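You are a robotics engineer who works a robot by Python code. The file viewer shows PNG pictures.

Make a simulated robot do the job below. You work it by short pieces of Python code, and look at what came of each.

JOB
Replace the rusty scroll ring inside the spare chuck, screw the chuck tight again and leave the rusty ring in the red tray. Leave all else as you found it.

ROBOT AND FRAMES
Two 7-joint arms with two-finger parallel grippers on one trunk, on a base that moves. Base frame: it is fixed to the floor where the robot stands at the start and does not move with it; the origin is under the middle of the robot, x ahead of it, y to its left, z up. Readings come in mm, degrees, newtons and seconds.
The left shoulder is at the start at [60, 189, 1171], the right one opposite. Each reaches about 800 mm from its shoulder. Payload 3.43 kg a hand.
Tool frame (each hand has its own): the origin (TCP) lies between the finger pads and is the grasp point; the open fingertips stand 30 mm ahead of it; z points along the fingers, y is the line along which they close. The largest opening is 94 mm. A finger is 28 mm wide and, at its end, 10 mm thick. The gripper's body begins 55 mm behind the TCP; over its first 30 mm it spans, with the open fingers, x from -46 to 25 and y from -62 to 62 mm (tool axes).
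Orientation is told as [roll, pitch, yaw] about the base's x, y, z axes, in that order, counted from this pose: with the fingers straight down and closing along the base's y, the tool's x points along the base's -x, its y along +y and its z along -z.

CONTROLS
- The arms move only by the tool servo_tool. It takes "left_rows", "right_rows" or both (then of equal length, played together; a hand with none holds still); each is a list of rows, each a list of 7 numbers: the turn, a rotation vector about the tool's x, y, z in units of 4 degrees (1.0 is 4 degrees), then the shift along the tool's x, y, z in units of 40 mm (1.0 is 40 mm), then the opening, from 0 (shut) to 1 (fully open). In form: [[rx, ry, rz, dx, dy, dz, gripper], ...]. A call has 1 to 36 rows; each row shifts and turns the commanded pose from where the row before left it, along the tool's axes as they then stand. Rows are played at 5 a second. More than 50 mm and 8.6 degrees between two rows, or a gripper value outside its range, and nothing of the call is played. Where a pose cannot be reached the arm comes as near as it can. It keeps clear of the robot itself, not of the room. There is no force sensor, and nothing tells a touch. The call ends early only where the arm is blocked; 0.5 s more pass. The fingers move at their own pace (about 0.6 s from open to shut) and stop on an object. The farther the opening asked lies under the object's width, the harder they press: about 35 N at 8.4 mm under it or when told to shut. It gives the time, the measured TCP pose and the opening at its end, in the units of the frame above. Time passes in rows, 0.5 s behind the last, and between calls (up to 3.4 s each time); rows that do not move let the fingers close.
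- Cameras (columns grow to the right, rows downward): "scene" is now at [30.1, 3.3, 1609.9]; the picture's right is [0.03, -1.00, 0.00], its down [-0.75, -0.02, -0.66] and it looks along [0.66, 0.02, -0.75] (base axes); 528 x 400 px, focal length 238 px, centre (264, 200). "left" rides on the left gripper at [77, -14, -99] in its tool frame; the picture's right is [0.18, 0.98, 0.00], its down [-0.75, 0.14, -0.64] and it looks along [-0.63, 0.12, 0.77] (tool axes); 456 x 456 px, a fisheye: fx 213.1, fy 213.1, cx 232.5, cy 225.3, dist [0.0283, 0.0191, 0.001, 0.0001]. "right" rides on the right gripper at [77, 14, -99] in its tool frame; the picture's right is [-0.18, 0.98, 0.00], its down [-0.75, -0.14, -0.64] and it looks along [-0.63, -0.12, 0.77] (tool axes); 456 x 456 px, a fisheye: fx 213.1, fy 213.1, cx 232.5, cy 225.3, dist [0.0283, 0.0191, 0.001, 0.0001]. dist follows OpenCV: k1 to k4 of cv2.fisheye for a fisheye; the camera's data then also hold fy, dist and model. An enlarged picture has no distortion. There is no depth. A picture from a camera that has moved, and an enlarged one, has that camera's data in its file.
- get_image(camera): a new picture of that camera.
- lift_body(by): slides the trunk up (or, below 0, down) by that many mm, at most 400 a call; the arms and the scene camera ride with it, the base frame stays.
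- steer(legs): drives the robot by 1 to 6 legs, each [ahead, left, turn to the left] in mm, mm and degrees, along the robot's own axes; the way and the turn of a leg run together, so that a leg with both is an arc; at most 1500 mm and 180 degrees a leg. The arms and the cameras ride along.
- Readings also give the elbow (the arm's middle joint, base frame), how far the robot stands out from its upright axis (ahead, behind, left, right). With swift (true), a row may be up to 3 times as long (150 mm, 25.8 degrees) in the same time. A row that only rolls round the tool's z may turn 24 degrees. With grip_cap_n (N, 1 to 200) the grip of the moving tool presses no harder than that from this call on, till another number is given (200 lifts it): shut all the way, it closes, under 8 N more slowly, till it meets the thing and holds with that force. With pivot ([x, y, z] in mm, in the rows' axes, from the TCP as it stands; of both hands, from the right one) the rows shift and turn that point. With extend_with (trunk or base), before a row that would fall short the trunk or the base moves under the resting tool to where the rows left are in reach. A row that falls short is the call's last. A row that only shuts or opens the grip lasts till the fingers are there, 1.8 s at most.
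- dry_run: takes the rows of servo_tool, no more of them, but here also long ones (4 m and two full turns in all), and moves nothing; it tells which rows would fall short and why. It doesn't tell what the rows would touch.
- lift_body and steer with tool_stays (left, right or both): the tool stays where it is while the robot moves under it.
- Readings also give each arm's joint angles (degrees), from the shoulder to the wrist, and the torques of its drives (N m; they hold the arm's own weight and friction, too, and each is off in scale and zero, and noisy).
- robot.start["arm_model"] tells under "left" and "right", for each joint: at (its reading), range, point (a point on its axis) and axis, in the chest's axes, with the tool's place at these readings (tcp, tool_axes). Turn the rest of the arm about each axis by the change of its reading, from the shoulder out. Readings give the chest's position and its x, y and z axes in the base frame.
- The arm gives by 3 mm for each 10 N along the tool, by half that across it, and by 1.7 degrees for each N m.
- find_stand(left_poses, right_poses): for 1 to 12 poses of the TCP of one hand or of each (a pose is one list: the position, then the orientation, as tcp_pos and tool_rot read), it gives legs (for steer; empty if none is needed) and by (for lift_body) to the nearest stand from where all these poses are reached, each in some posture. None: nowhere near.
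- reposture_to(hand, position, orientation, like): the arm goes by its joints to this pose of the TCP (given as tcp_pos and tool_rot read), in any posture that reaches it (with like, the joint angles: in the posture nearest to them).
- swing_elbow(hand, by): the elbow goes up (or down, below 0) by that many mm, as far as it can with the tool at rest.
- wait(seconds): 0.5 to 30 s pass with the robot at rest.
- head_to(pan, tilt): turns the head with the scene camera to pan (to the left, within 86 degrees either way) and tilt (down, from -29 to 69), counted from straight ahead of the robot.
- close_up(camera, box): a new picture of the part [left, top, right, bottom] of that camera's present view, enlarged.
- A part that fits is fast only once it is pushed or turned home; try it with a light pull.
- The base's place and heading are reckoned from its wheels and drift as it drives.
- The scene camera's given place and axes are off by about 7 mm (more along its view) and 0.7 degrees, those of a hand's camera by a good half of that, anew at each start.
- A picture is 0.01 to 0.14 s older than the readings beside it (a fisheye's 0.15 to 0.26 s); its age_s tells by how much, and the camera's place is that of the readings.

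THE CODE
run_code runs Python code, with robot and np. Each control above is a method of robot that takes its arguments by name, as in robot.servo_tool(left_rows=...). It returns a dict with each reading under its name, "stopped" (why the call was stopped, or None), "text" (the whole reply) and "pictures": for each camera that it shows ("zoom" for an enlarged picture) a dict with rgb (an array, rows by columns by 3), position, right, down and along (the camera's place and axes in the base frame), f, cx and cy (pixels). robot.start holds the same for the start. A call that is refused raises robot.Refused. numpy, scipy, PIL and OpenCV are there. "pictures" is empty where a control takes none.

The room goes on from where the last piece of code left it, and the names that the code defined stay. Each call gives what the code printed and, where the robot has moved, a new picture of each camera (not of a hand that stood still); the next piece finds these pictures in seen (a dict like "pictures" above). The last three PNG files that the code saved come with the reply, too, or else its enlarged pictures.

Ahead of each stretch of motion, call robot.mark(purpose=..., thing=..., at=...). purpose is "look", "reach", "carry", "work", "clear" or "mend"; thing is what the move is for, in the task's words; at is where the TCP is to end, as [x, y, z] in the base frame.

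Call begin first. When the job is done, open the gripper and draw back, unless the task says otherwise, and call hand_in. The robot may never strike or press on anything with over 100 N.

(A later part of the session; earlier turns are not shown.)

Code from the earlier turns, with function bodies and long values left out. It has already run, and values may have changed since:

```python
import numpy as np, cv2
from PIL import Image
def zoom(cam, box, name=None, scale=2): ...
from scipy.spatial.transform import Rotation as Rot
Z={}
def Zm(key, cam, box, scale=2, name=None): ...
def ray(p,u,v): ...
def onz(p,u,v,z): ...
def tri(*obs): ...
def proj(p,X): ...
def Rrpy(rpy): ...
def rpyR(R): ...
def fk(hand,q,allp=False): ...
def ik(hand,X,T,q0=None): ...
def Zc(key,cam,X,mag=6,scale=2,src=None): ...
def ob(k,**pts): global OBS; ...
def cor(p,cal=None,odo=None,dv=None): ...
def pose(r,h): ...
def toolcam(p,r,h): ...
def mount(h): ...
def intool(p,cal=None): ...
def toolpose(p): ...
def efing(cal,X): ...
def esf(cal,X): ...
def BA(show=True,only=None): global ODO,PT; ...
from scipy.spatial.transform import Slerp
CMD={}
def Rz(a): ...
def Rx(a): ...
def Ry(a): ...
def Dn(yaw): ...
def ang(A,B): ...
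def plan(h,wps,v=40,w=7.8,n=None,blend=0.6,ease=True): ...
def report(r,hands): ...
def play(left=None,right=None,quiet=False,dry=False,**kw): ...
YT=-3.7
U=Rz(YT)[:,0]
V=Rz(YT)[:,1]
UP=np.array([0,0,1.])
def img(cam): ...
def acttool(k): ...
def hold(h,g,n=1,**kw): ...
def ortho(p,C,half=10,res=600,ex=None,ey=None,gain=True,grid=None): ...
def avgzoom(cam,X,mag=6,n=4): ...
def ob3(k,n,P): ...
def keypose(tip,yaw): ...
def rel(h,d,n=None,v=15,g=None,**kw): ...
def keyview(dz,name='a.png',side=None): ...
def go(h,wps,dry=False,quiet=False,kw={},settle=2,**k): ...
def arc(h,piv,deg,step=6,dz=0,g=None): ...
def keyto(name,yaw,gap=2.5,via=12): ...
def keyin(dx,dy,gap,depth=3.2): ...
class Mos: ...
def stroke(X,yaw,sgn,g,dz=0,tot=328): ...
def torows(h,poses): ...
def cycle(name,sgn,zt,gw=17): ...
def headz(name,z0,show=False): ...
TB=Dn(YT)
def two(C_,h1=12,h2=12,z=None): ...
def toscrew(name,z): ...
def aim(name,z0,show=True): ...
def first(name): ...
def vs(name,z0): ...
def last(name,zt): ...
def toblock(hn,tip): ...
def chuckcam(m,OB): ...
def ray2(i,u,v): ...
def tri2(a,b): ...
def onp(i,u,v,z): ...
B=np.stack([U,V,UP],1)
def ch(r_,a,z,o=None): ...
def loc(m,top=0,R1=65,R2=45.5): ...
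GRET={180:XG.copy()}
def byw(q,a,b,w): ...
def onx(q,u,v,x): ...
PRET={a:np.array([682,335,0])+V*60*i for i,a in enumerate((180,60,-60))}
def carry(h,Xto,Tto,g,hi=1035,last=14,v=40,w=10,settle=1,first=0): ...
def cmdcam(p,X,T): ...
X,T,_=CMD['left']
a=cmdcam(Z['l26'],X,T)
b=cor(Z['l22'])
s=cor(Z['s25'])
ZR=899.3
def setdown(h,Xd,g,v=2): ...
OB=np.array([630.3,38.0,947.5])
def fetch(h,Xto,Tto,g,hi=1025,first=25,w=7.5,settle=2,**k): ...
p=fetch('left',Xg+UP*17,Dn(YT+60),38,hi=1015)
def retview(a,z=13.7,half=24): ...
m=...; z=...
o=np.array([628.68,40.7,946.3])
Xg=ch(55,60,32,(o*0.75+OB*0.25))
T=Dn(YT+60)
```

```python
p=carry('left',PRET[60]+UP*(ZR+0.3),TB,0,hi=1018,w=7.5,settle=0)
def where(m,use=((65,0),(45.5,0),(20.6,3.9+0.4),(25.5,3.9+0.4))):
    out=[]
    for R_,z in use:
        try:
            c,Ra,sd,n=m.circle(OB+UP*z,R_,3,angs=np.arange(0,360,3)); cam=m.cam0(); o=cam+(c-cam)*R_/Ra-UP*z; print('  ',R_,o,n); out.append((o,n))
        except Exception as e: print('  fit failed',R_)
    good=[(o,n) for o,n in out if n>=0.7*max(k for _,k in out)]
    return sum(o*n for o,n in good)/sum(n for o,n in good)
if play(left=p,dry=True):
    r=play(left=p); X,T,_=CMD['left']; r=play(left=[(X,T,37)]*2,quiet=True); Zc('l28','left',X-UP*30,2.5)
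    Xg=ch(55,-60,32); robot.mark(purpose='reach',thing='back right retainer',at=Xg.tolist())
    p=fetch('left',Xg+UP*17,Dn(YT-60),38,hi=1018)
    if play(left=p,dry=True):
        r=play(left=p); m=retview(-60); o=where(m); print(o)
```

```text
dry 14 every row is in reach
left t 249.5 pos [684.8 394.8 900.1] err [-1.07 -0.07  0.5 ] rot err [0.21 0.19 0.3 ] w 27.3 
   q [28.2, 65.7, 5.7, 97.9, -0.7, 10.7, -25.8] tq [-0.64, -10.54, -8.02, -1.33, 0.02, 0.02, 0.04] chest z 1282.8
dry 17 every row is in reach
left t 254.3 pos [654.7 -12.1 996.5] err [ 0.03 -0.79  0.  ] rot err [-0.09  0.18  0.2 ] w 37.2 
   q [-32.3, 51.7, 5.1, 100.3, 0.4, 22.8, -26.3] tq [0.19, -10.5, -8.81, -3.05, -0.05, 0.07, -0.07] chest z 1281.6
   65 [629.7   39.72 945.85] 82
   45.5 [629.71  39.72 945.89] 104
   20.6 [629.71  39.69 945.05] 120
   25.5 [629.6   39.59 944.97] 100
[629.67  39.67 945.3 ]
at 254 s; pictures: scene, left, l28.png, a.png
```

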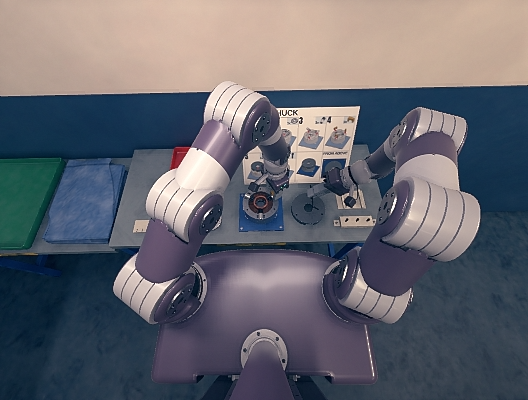

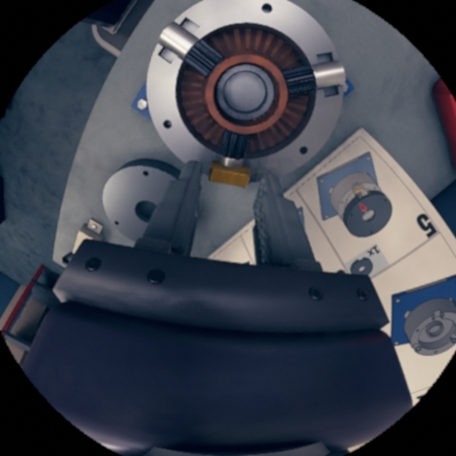

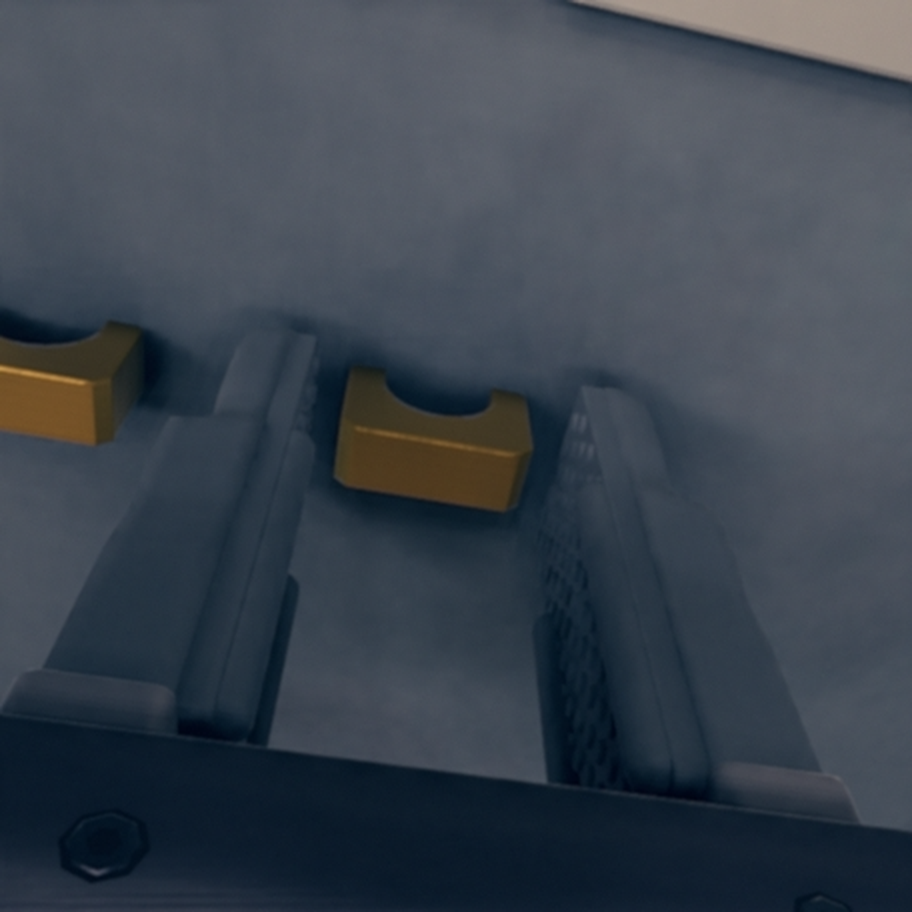

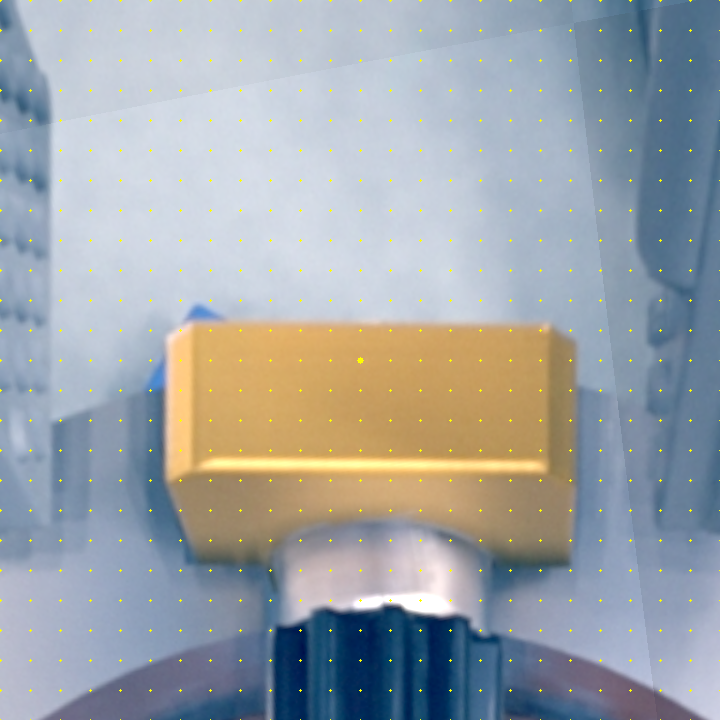

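```python
o=np.array([629.7,39.7,945.9]); Xg=ch(55,-60,32.3,(o*0.8+OB*0.2)); T=Dn(YT-60); GRET[-60]=Xg.copy()
r=go('left',[(Xg+UP*8,T,37,5),(Xg,T,36,5)],blend=0,ease=False,settle=0,quiet=True)
r=hold('left',0,grip_cap_n=20); assert 26<r['left_gripper_width']<29
robot.mark(purpose='carry',thing='back right retainer, to the bench',at=(PRET[-60]+UP*ZR).tolist())
r=go('left',[(Xg+UP*8,T,0,3),(Xg+UP*26,T,0,8)],blend=0,ease=False,settle=0)
Zc('l29','left',Xg-UP*5,4)
p=carry('left',PRET[-60]+UP*(ZR+0.3),TB,0,hi=1020,w=7.5,settle=0)
OB=np.array([629.7,39.2,946.3])
if play(left=p,dry=True):
    r=play(left=p); X,T,_=CMD['left']; r=play(left=[(X,T,37)]*2,quiet=True); Zc('l30','left',X-UP*30-V*40,1.8)
    Xg=ch(45.4,180,30+4.2); robot.mark(purpose='reach',thing='front pinion',at=Xg.tolist())
    p=fetch('left',Xg+UP*10,Dn(YT-90),50,hi=1012)
    if play(left=p,dry=True):
        r=play(left=p); m=Mos('left'); o=where(m,((65,0),(45.5,0),(20.6,3.6),(25.5,3.6))); print(o)
        Image.fromarray(m.ortho(ch(40,180,0,o),45,900,grid=5)).save('a.png')
```

```text
left t 256.7 pos [652.1 -11.9 978.3] err [-2.09 -1.95 -0.22] rot err [-0.04  0.09 -0.1 ] w 27.4 
   q [-32.2, 54.0, 6.0, 99.0, 0.3, 21.0, -26.8] tq [0.65, -11.11, -9.47, -3.88, -0.16, -0.29, -0.15] chest z 1282.2
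left t 258.1 pos [ 653.7  -10.4 1004.1] err [-0.49 -0.45 -0.42] rot err [-0.05 -0.36 -0.2 ] w 27.3 
   q [-32.3, 50.1, 5.5, 101.2, -0.3, 23.0, -26.2] tq [0.33, -10.39, -9.14, -3.09, -0.08, 0.2, -0.08] chest z 1283.0
dry 17 every row is in reach
left t 262.0 pos [688.1 454.8 898.8] err [-1.64  0.05 -0.8 ] rot err [ 0.2  -0.01 -0.1 ] w 27.3 
   q [35.6, 65.2, 10.9, 86.7, -0.2, 16.9, -34.1] tq [-0.15, -10.73, -9.39, -2.89, -0.07, 0.1, -0.03] chest z 1282.2
dry 19 every row is in reach
left t 267.8 pos [583.   41.8 990. ] err [-1.39 -0.33 -0.5 ] rot err [0.01 0.1  0.2 ] w 50.0 
   q [-32.4, 38.9, 19.6, 113.3, -0.3, 8.2, -55.5] tq [-0.11, -8.25, -7.61, -1.42, -0.03, 0.05, -0.05] chest z 1281.8
   65 [628.73  39.07 945.32] 92
   45.5 [628.72  39.12 945.38] 86
   20.6 [628.83  39.04 945.43] 79
   25.5 [628.78  39.08 945.55] 75
[628.76  39.08 945.41]
at 268 s; pictures: scene, left, l29.png, l30.png, a.png
```

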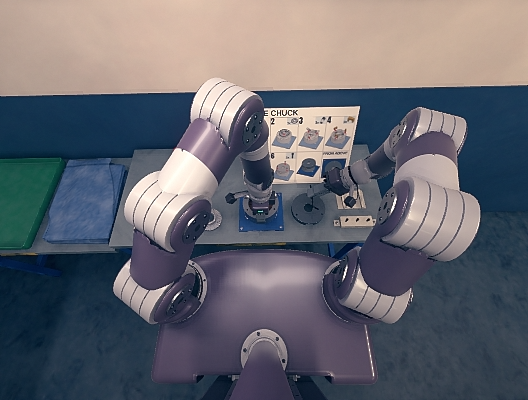

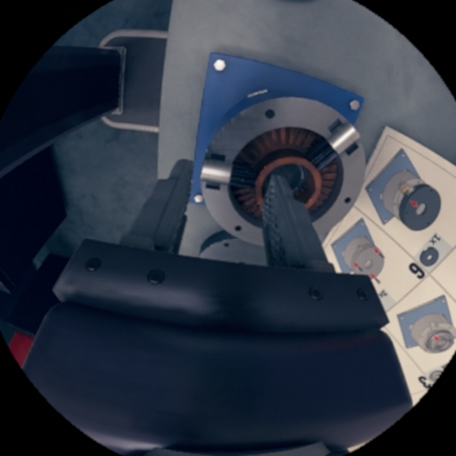

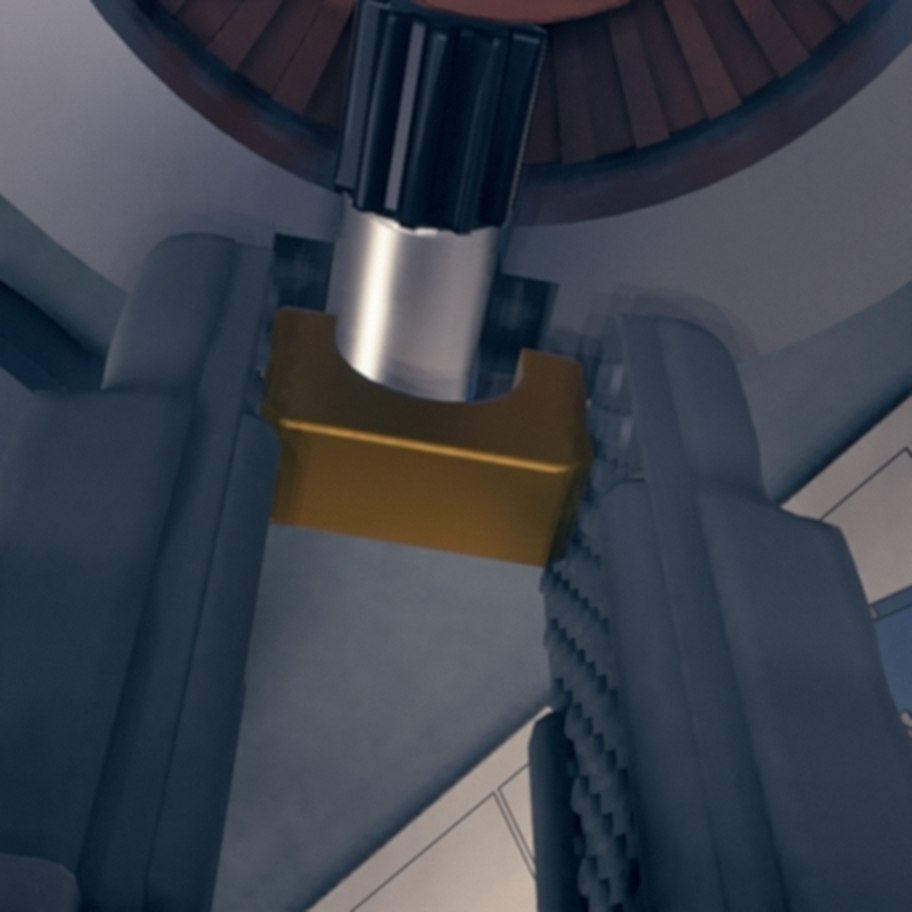

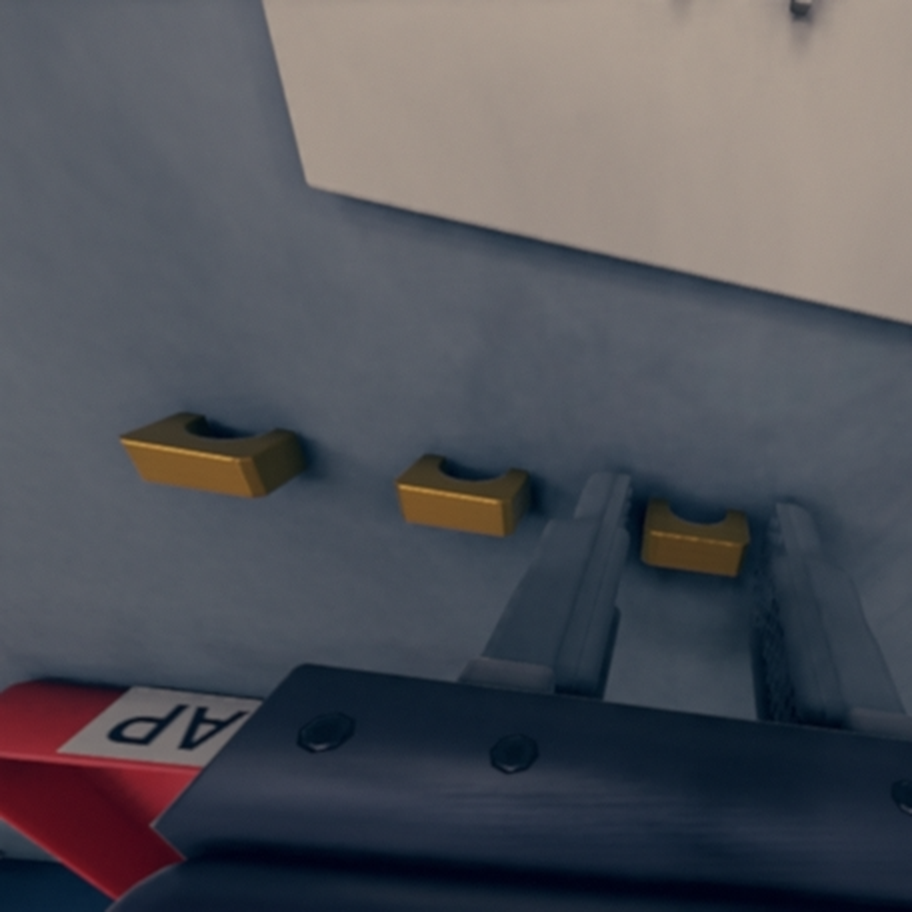

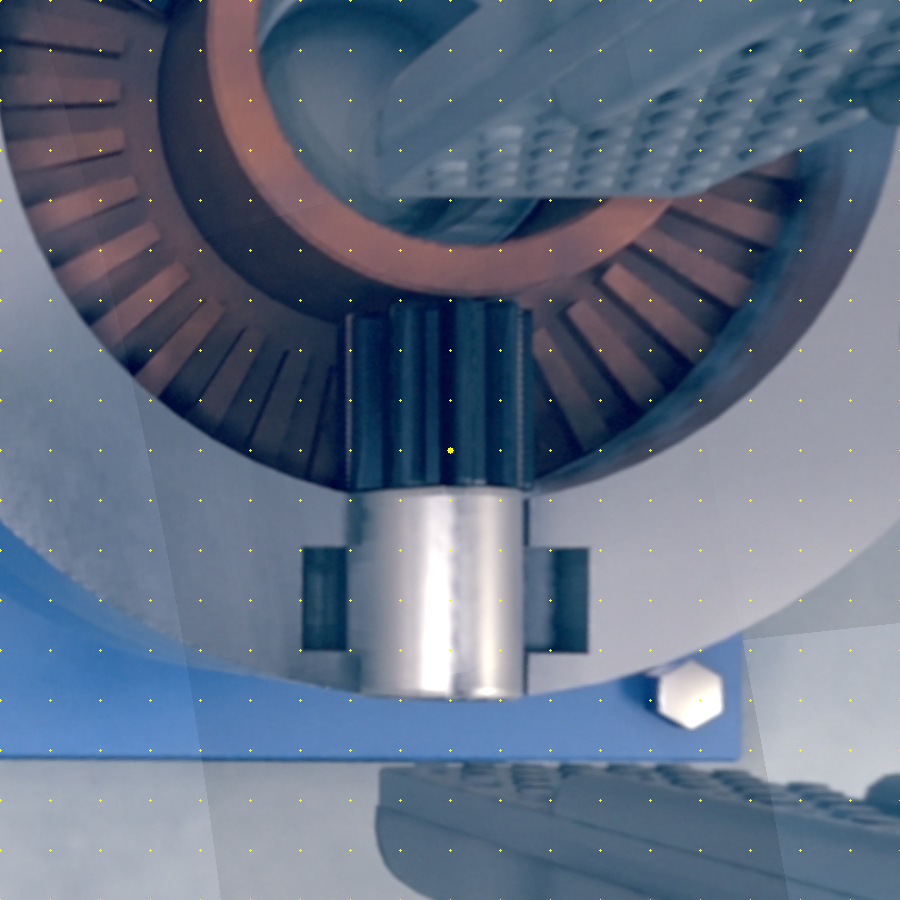

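```python
Xg=ch(45.4,180,34.2,o); T=Dn(YT-90); GPIN={180:Xg.copy()}
r=go('left',[(Xg+UP*4,T,47,4),(Xg,T,46,2.5)],blend=0,ease=False,settle=2)
m=Mos('left'); o2=where(m,((65,0),(45.5,0),(20.6,3.6),(25.5,3.6))); print(o2,Xg-o2)
Zc('r31','right',Xg-UP*30,6); Zc('l31','left',Xg-UP*30,3.5)
```

```text
left t 269.1 pos [582.9  40.5 981.6] err [-0.56 -1.51  1.99] rot err [0.  0.  0.2] w 46.3 
   q [-32.6, 40.4, 20.1, 112.3, -0.7, 7.2, -54.9] tq [0.21, -7.57, -6.69, -2.28, -0.01, -0.16, -0.09] chest z 1280.9
   65 [628.26  38.64 943.74] 91
   45.5 [628.29  38.7  943.8 ] 85
   20.6 [628.42  38.59 943.73] 72
   25.5 [628.36  38.66 943.94] 75
[628.33  38.65 943.8 ] [-44.87   3.36  35.81]
at 269 s; pictures: scene, left, r31.png, l31.png
```

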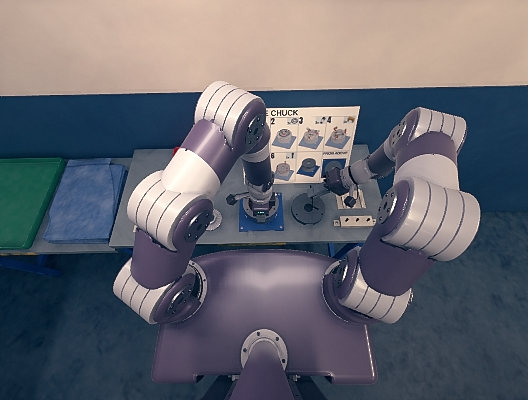

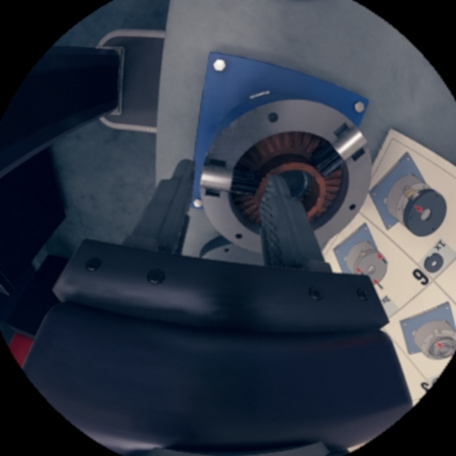

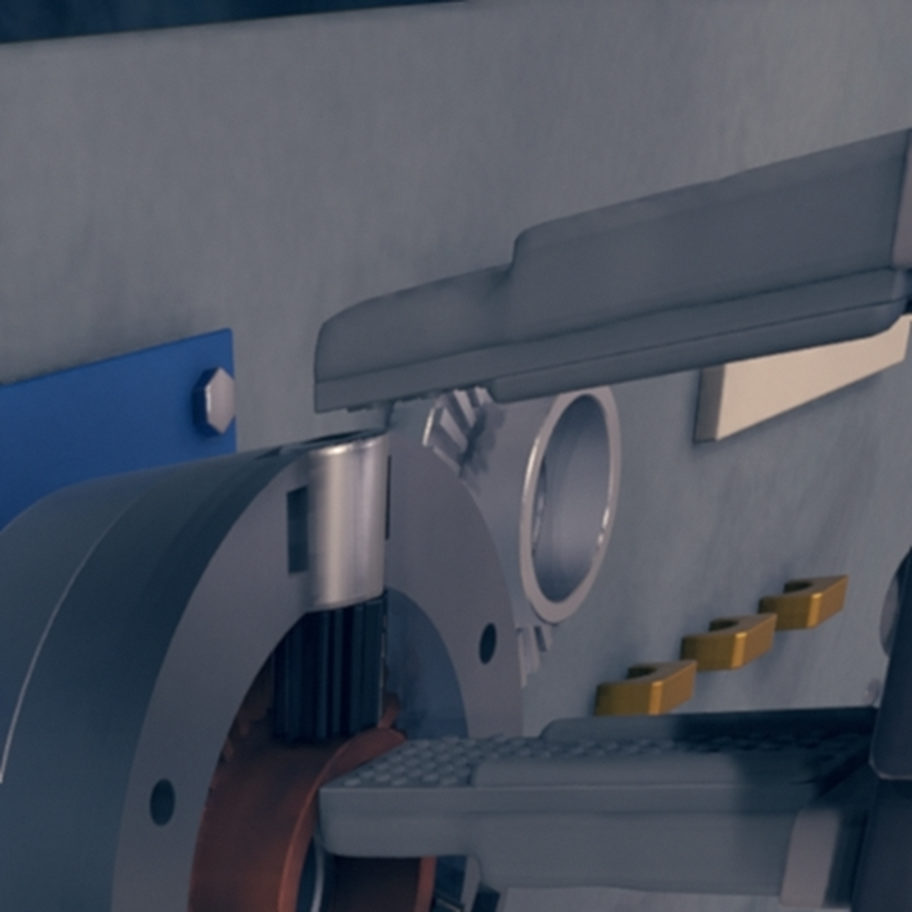

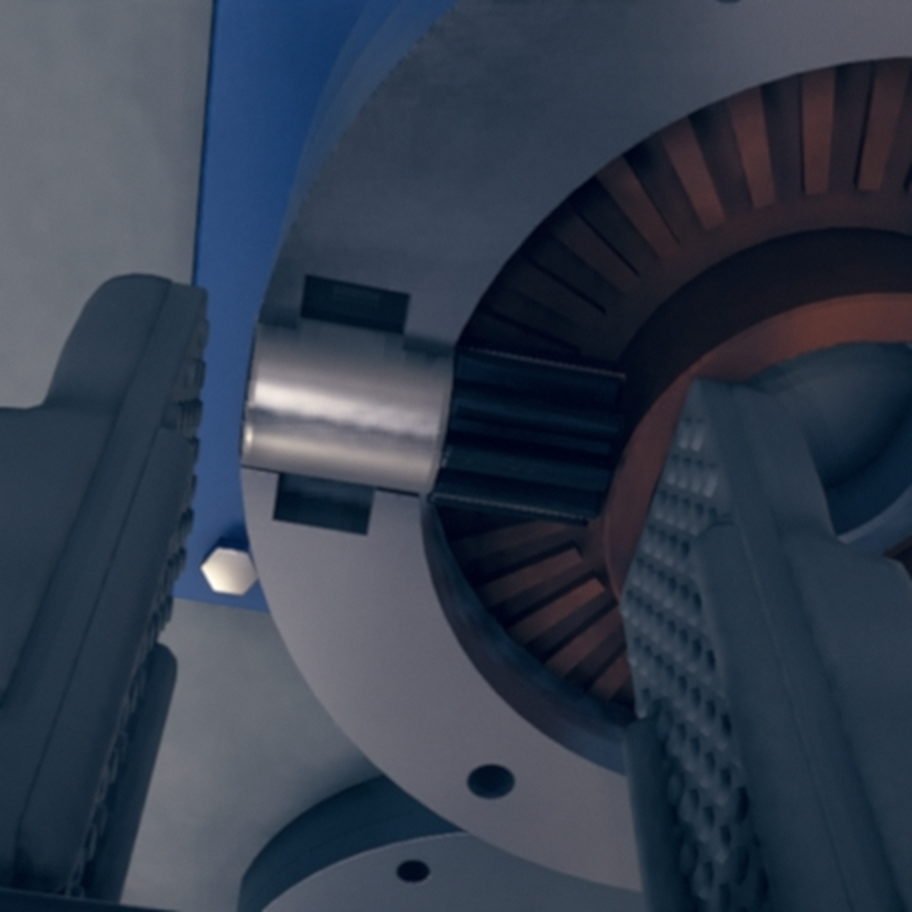

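```python
mr=Mos('right',5); OBs=OB.copy(); OB=np.array([629,39.5,948.]); oR=where(mr,((65,0),(45.5,0),(20.6,3.6),(25.5,3.6))); OB=OBs
q=cmdcam(Z['r31'],*CMD['right'][:2]); X,T,_=CMD['left']
for nm,uv,tl in (('inner near',(321,790),[-13.8,23.4,30]),('outer near',(316,411),[-13.8,-23.4,30]),('inner far',(404,739),[13.8,23.4,30])):
    P=B.T@(X+T@np.array(tl)-o2); o_,d=ray(q,*uv); o_=B.T@(o_-oR); d=B.T@d; Q=o_+d*(P[1]-o_[1])/d[1]; print(nm,P,Q)
Image.fromarray(mr.ortho(ch(23,180,4,oR)-V*10,14,840,ex=UP,ey=U,grid=1)).save('a.png')
```

```text
65 [630.    39.68 947.47] 69
   45.5 [630.27  39.97 947.22] 84
   20.6 [631.89  43.45 945.36] 76
   25.5 [629.3   38.2  948.82] 75
inner near [-21.59 -13.34   5.81] [-20.48 -13.34   4.5 ]
outer near [-68.39 -13.34   5.81] [-69.21 -13.34   3.83]
inner far [-21.59  14.26   5.81] [-21.23  14.26   3.19]
at 269 s; pictures: a.png
```

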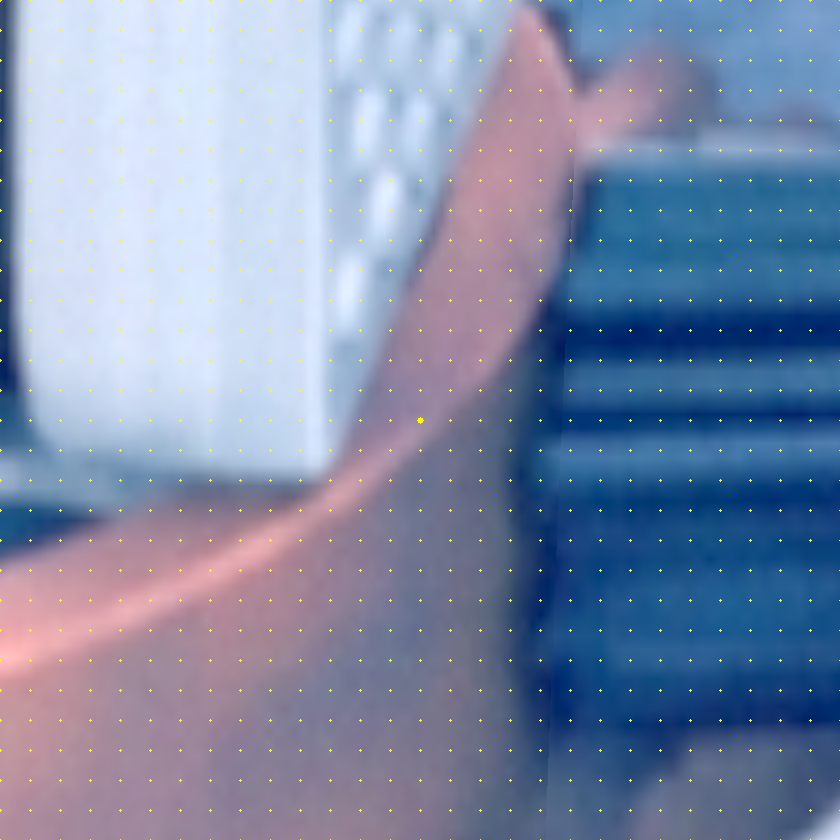

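```python
X,T,_=CMD['left']; Xg=X+UP*1.1-U*0.3; GPIN[180]=Xg.copy()
r=play(left=[(Xg,T,44),(Xg,T,0)],grip_cap_n=20)
assert 36<r['left_gripper_width']<41
robot.mark(purpose='carry',thing='front pinion, to the rack',at=[598,401,908])
r=go('left',[(Xg+UP*6,T,0,2.5),(Xg+UP*22,T,0,7)],blend=0,ease=False,settle=2)
Zc('r32','right',Xg-UP*15,6); Zc('l32','left',Xg-UP*15,3.5)
```

```text
left t 270.4 pos [583.3  41.4 982.8] err [ 0.14 -0.63  2.09] rot err [-0.11 -0.09  0.3 ] w 37.8 
   q [-32.6, 40.2, 20.2, 112.8, -0.6, 6.7, -55.1] tq [-0.78, -7.01, -6.78, -1.37, -0.2, 0.22, 0.04] chest z 1280.8
left t 271.8 pos [ 583.3   42.5 1003.3] err [0.14 0.47 0.59] rot err [0.11 0.09 0.2 ] w 37.8 
   q [-32.4, 36.8, 19.1, 114.5, 0.0, 9.7, -55.9] tq [0.08, -8.11, -7.86, -1.89, -0.08, 0.18, -0.02] chest z 1282.4
at 272 s; pictures: scene, left, r32.png, l32.png
```

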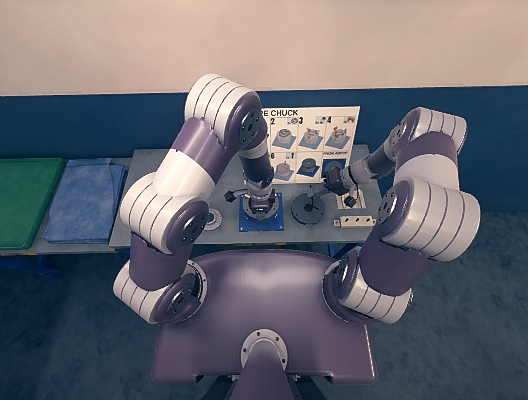

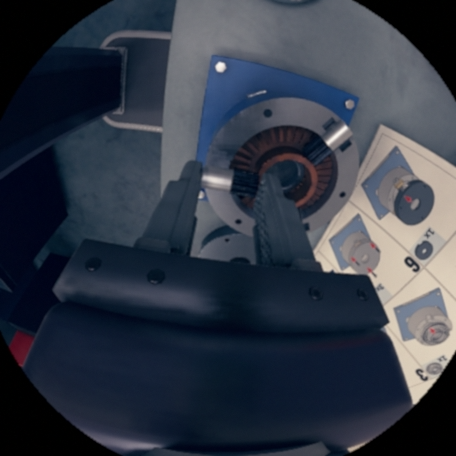

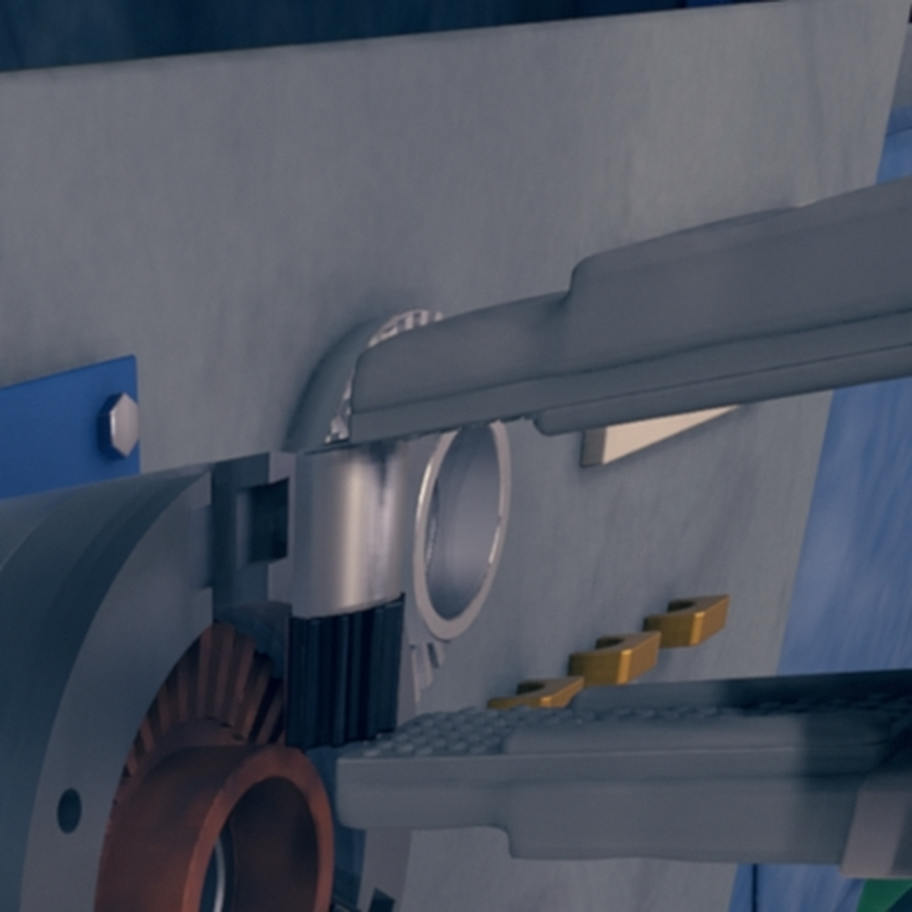

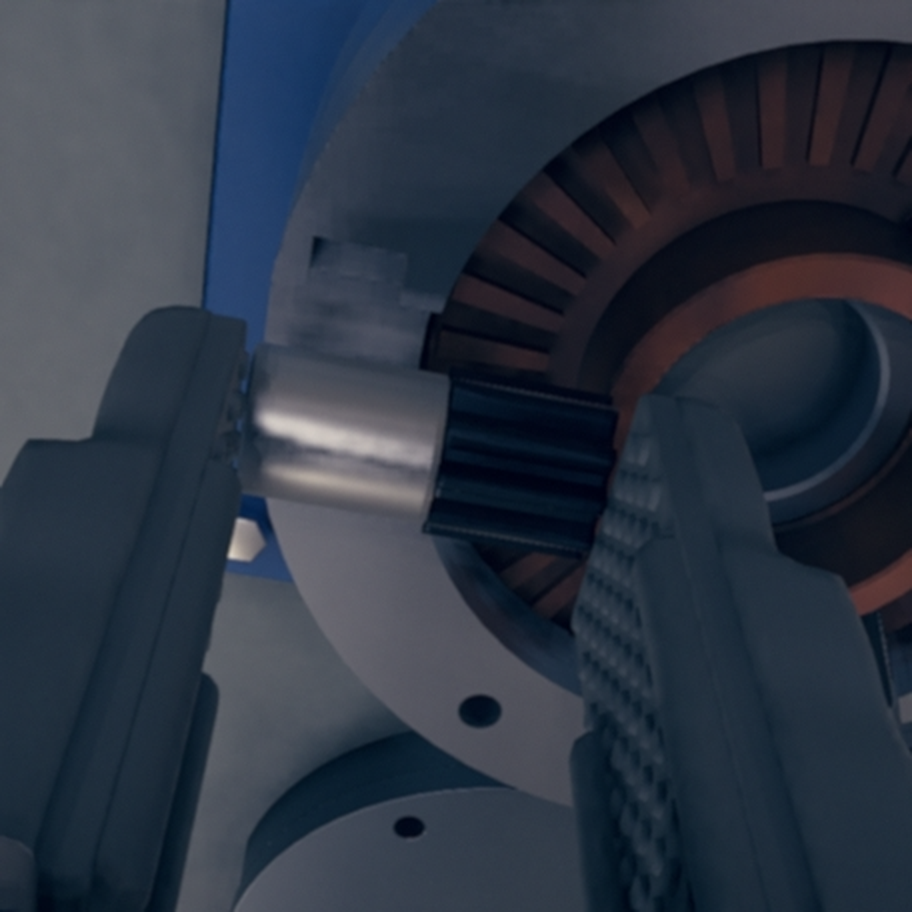

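```python
SLOT=[np.array([597.2,401.6,0])+V*50.7*i for i in range(3)]
def axis_in_tool(m,name=None,z=36):
    return m.ortho([0,0,z],26,780,ex=[1,0,0],ey=[0,-1,0],base=False,grid=2)
m=Mos('left'); a0=axis_in_tool(m)
p=carry('left',SLOT[0]+UP*921,Dn(YT-90),0,hi=1012,w=7.5,v=32,settle=2)
if play(left=p,dry=True):
    r=play(left=p); m=Mos('left')
    Image.fromarray(np.hstack([a0,axis_in_tool(m)])).save('a.png')
    Image.fromarray(m.ortho(SLOT[0]+V*40+UP*866,80,1120,grid=5)).save('b.png')
```

```text
dry 19 every row is in reach
left t 276.4 pos [595.7 400.3 922.9] err [-1.5 -1.3  1.9] rot err [0.01 0.1  0.2 ] w 37.8 
   q [35.7, 47.1, 27.9, 104.9, -25.5, 0.1, -98.5] tq [-0.35, -8.9, -7.65, -0.45, -0.07, 0.05, -0.01] chest z 1281.4
at 276 s; pictures: scene, left, a.png, b.png
```

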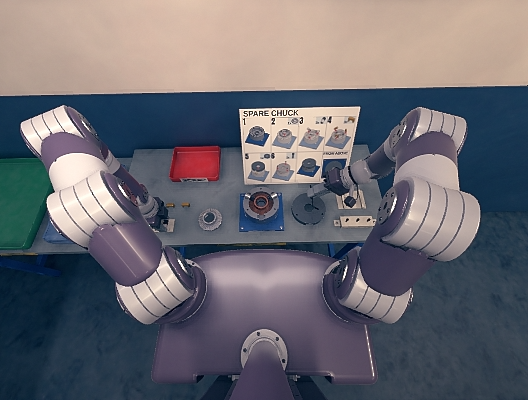

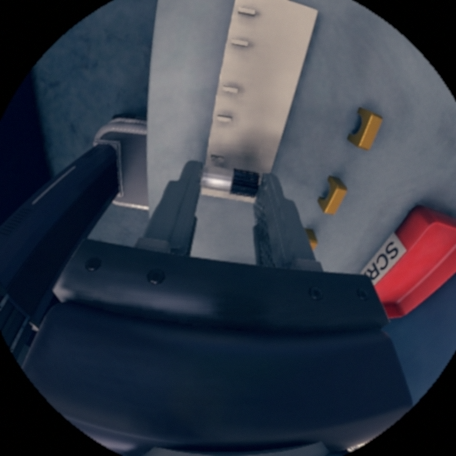

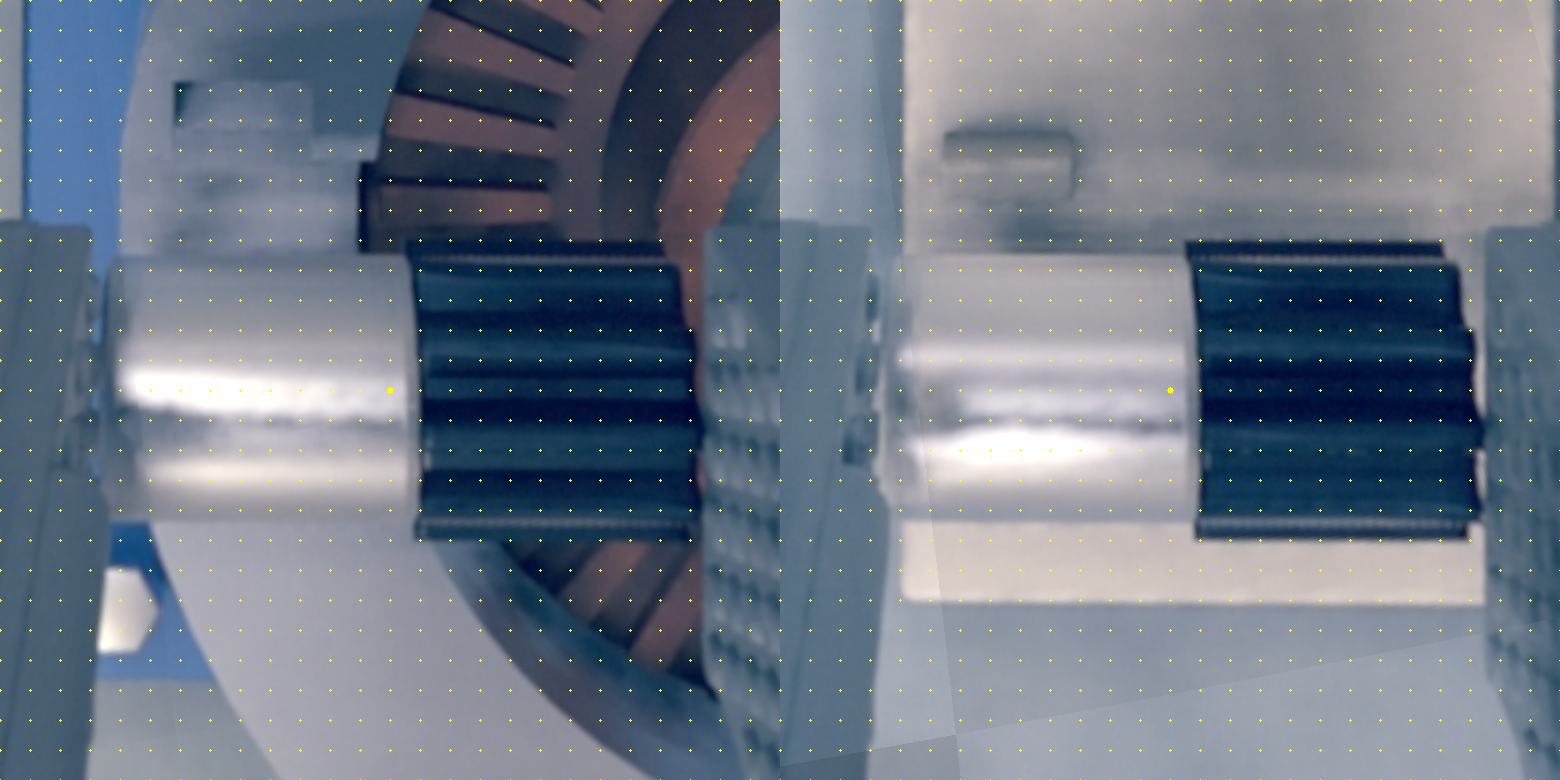

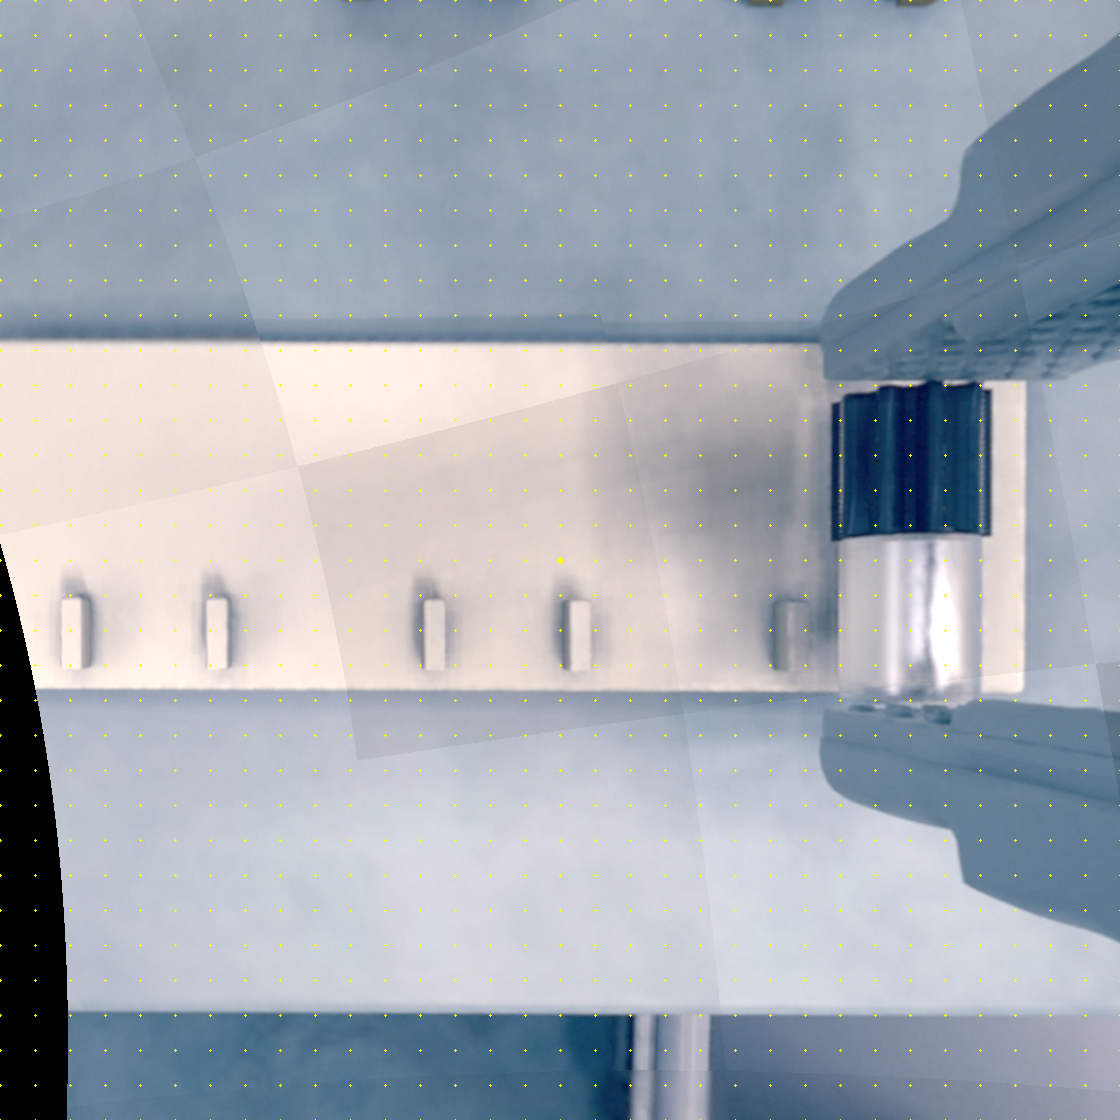

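```python
ZP=910.8; PPIN={180:SLOT[0]-V*1.8+U*0.5+UP*ZP}; Xd=PPIN[180]
r=go('left',[(Xd+UP*6,None,0,3),(Xd,None,0,2.5)],blend=0,ease=False,settle=0)
X,T,_=CMD['left']; r=play(left=[(X,T,47)]*2)
m=Mos('left'); Image.fromarray(axis_in_tool(m)).save('a.png')
```

```text
left t 277.5 pos [595.9 400.4 913.6] err [-1.68  0.63  2.8 ] rot err [-0.01 -0.1   0.2 ] w 37.8 
   q [35.6, 47.0, 31.2, 101.8, -25.6, -0.1, -98.3] tq [-0.61, -7.75, -6.4, -0.65, -0.04, 0.17, 0.03] chest z 1282.3
left t 278.3 pos [595.8 399.6 911.2] err [-1.78 -0.17  0.4 ] rot err [-0.09  0.11  0.2 ] w 46.7 
   q [35.5, 46.8, 32.1, 101.0, -25.6, 0.0, -98.2] tq [-0.29, -9.15, -7.32, -1.04, -0.05, 0.12, 0.01] chest z 1283.0
at 280 s; pictures: scene, left, a.png
```

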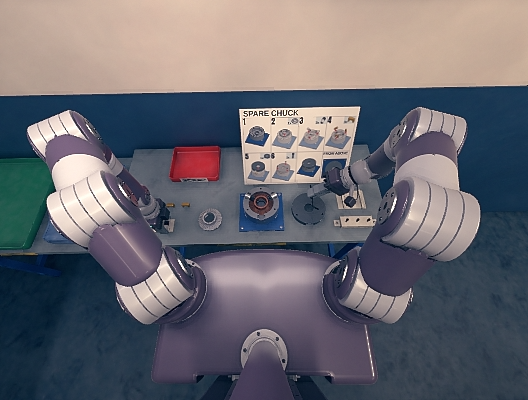

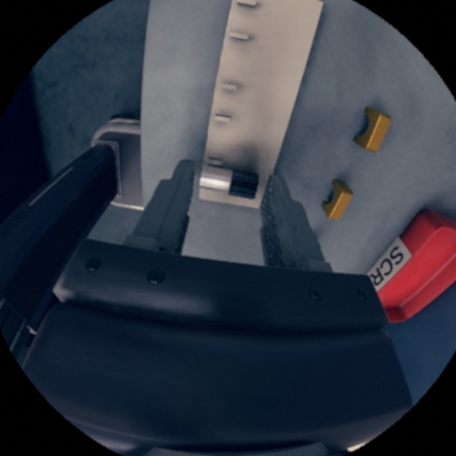

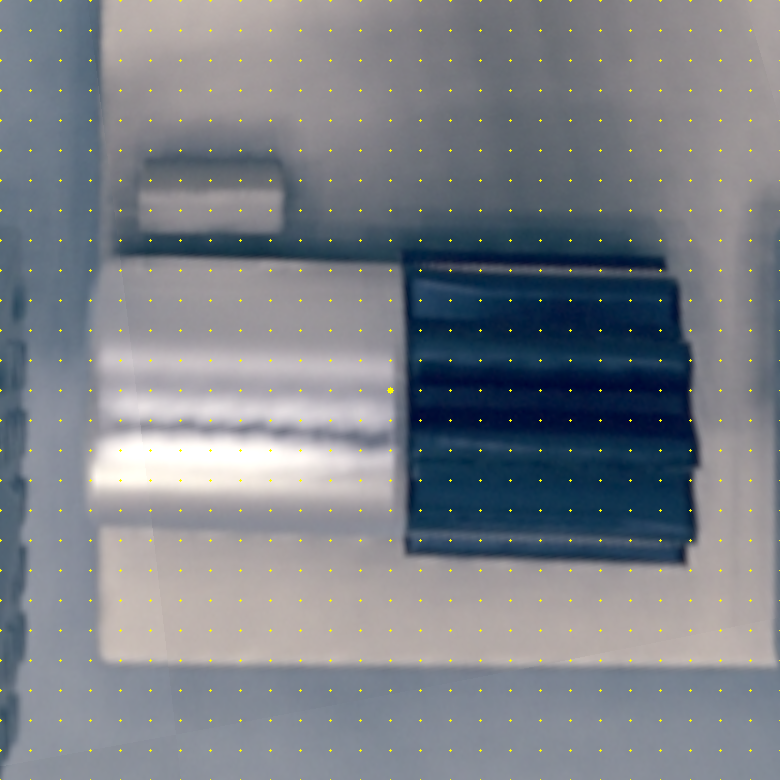

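```python
ZP=912.3; OB=np.array([629.2,39.2,945.7]); CIR=((65,0),(45.5,0),(20.6,3.6),(25.5,3.6))
YP={180:YT-90,-60:YT+30,60:YT-30}
Xg=ch(45.4,-60,35.7); robot.mark(purpose='reach',thing='back right pinion',at=Xg.tolist())
p=fetch('left',Xg+UP*9,Dn(YP[-60]),48,hi=1012)
if play(left=p,dry=True):
    r=play(left=p); m=Mos('left'); o=where(m,CIR); print(o)
    Image.fromarray(m.ortho(ch(40,-60,0,o),45,900,grid=5)).save('a.png')
```

```text
dry 22 every row is in reach
left t 284.9 pos [647.6  -1.3 989.5] err [-1.72  0.2  -0.9 ] rot err [ 0.04 -0.09  0.1 ] w 48.0 
   q [-31.8, 48.3, 11.9, 99.3, -0.5, 20.4, 63.8] tq [-0.26, -9.75, -8.99, -3.01, -0.11, 0.14, 0.02] chest z 1282.7
   65 [630.94  37.73 946.63] 89
   45.5 [630.97  37.79 946.64] 89
   20.6 [631.57  38.12 946.21] 65
   25.5 [631.52  37.67 946.97] 81
[631.22  37.81 946.63]
at 288 s; pictures: scene, left, a.png
```

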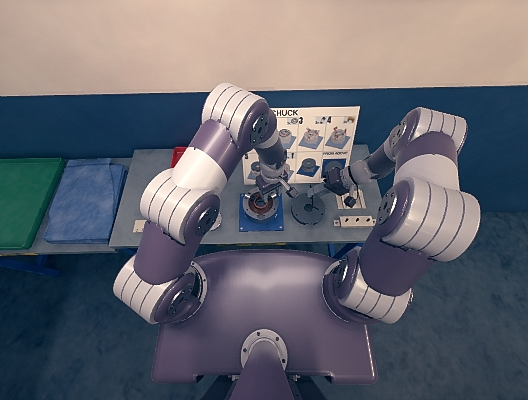

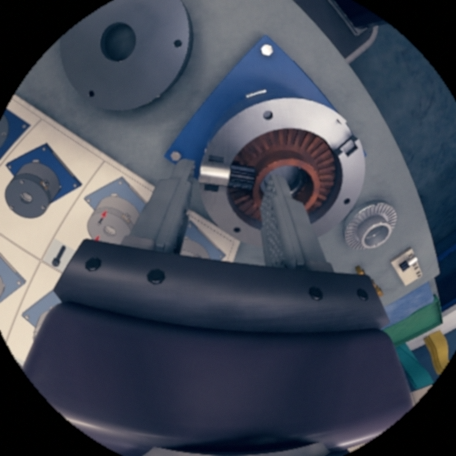

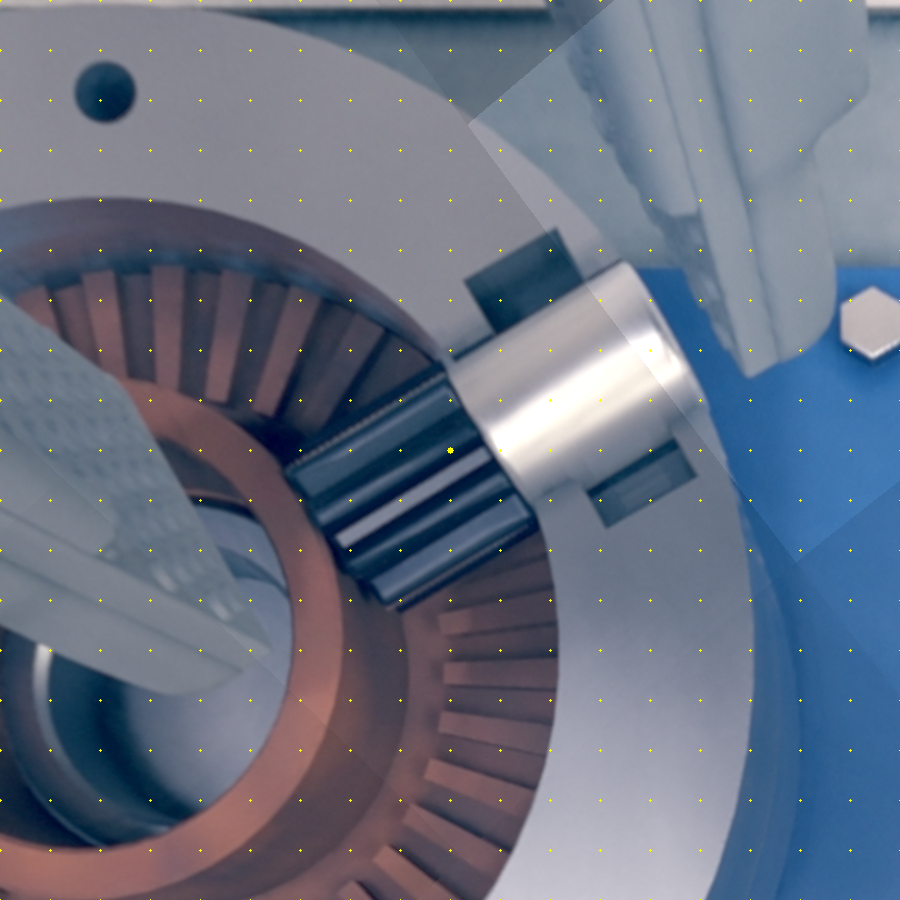

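```python
def takepin(a,o,slot):
    Xg=ch(45.5,a,35.2,o); T=Dn(YP[a]); GPIN[a]=Xg.copy()
    p=plan('left',[(Xg+UP*3,T,46,4),(Xg,T,44,2)],blend=0,ease=False)
    r=play(left=p+[(Xg,T,44)],quiet=True); m=Mos('left'); o2=where(m,CIR[:2]); print('TCP over top',B.T@(Xg-o2))
    assert (Xg-o2)[2]<36.5
    r=play(left=[(Xg,T,0)],grip_cap_n=20); assert 36<r['left_gripper_width']<41
    robot.mark(purpose='carry',thing='pinion, to the rack',at=(SLOT[slot]+UP*ZP).tolist())
    r=go('left',[(Xg+UP*6,T,0,2.5),(Xg+UP*22,T,0,7)],blend=0,ease=False,settle=0)
    m=Mos('left'); Image.fromarray(axis_in_tool(m)).save('a.png'); Zc('rp','right',Xg-UP*15,6)
takepin(-60,np.array([630.8,37.9,946.6]),1)
```

```text
65 [630.13  38.64 945.98] 93
   45.5 [630.13  38.66 946.  ] 86
TCP over top [ 23.47 -40.11  35.82]
left t 291.5 pos [648.7  -3.2 982.2] err [-2.26 -0.31  0.4 ] rot err [0.18 0.09 0.3 ] w 37.5 
   q [-31.8, 49.9, 11.8, 97.7, -0.4, 20.6, 63.7] tq [-0.32, -9.45, -8.2, -3.02, 0.11, 0.05, -0.15] chest z 1282.7
left t 292.9 pos [ 650.1   -1.3 1004. ] err [-0.86  1.59  0.2 ] rot err [0.18 0.09 0.1 ] w 37.5 
   q [-31.7, 46.8, 11.3, 99.4, -0.2, 22.6, 63.4] tq [0.02, -9.81, -9.27, -3.47, -0.01, 0.15, -0.04] chest z 1282.7
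at 295 s; pictures: scene, left, a.png, rp.png
```

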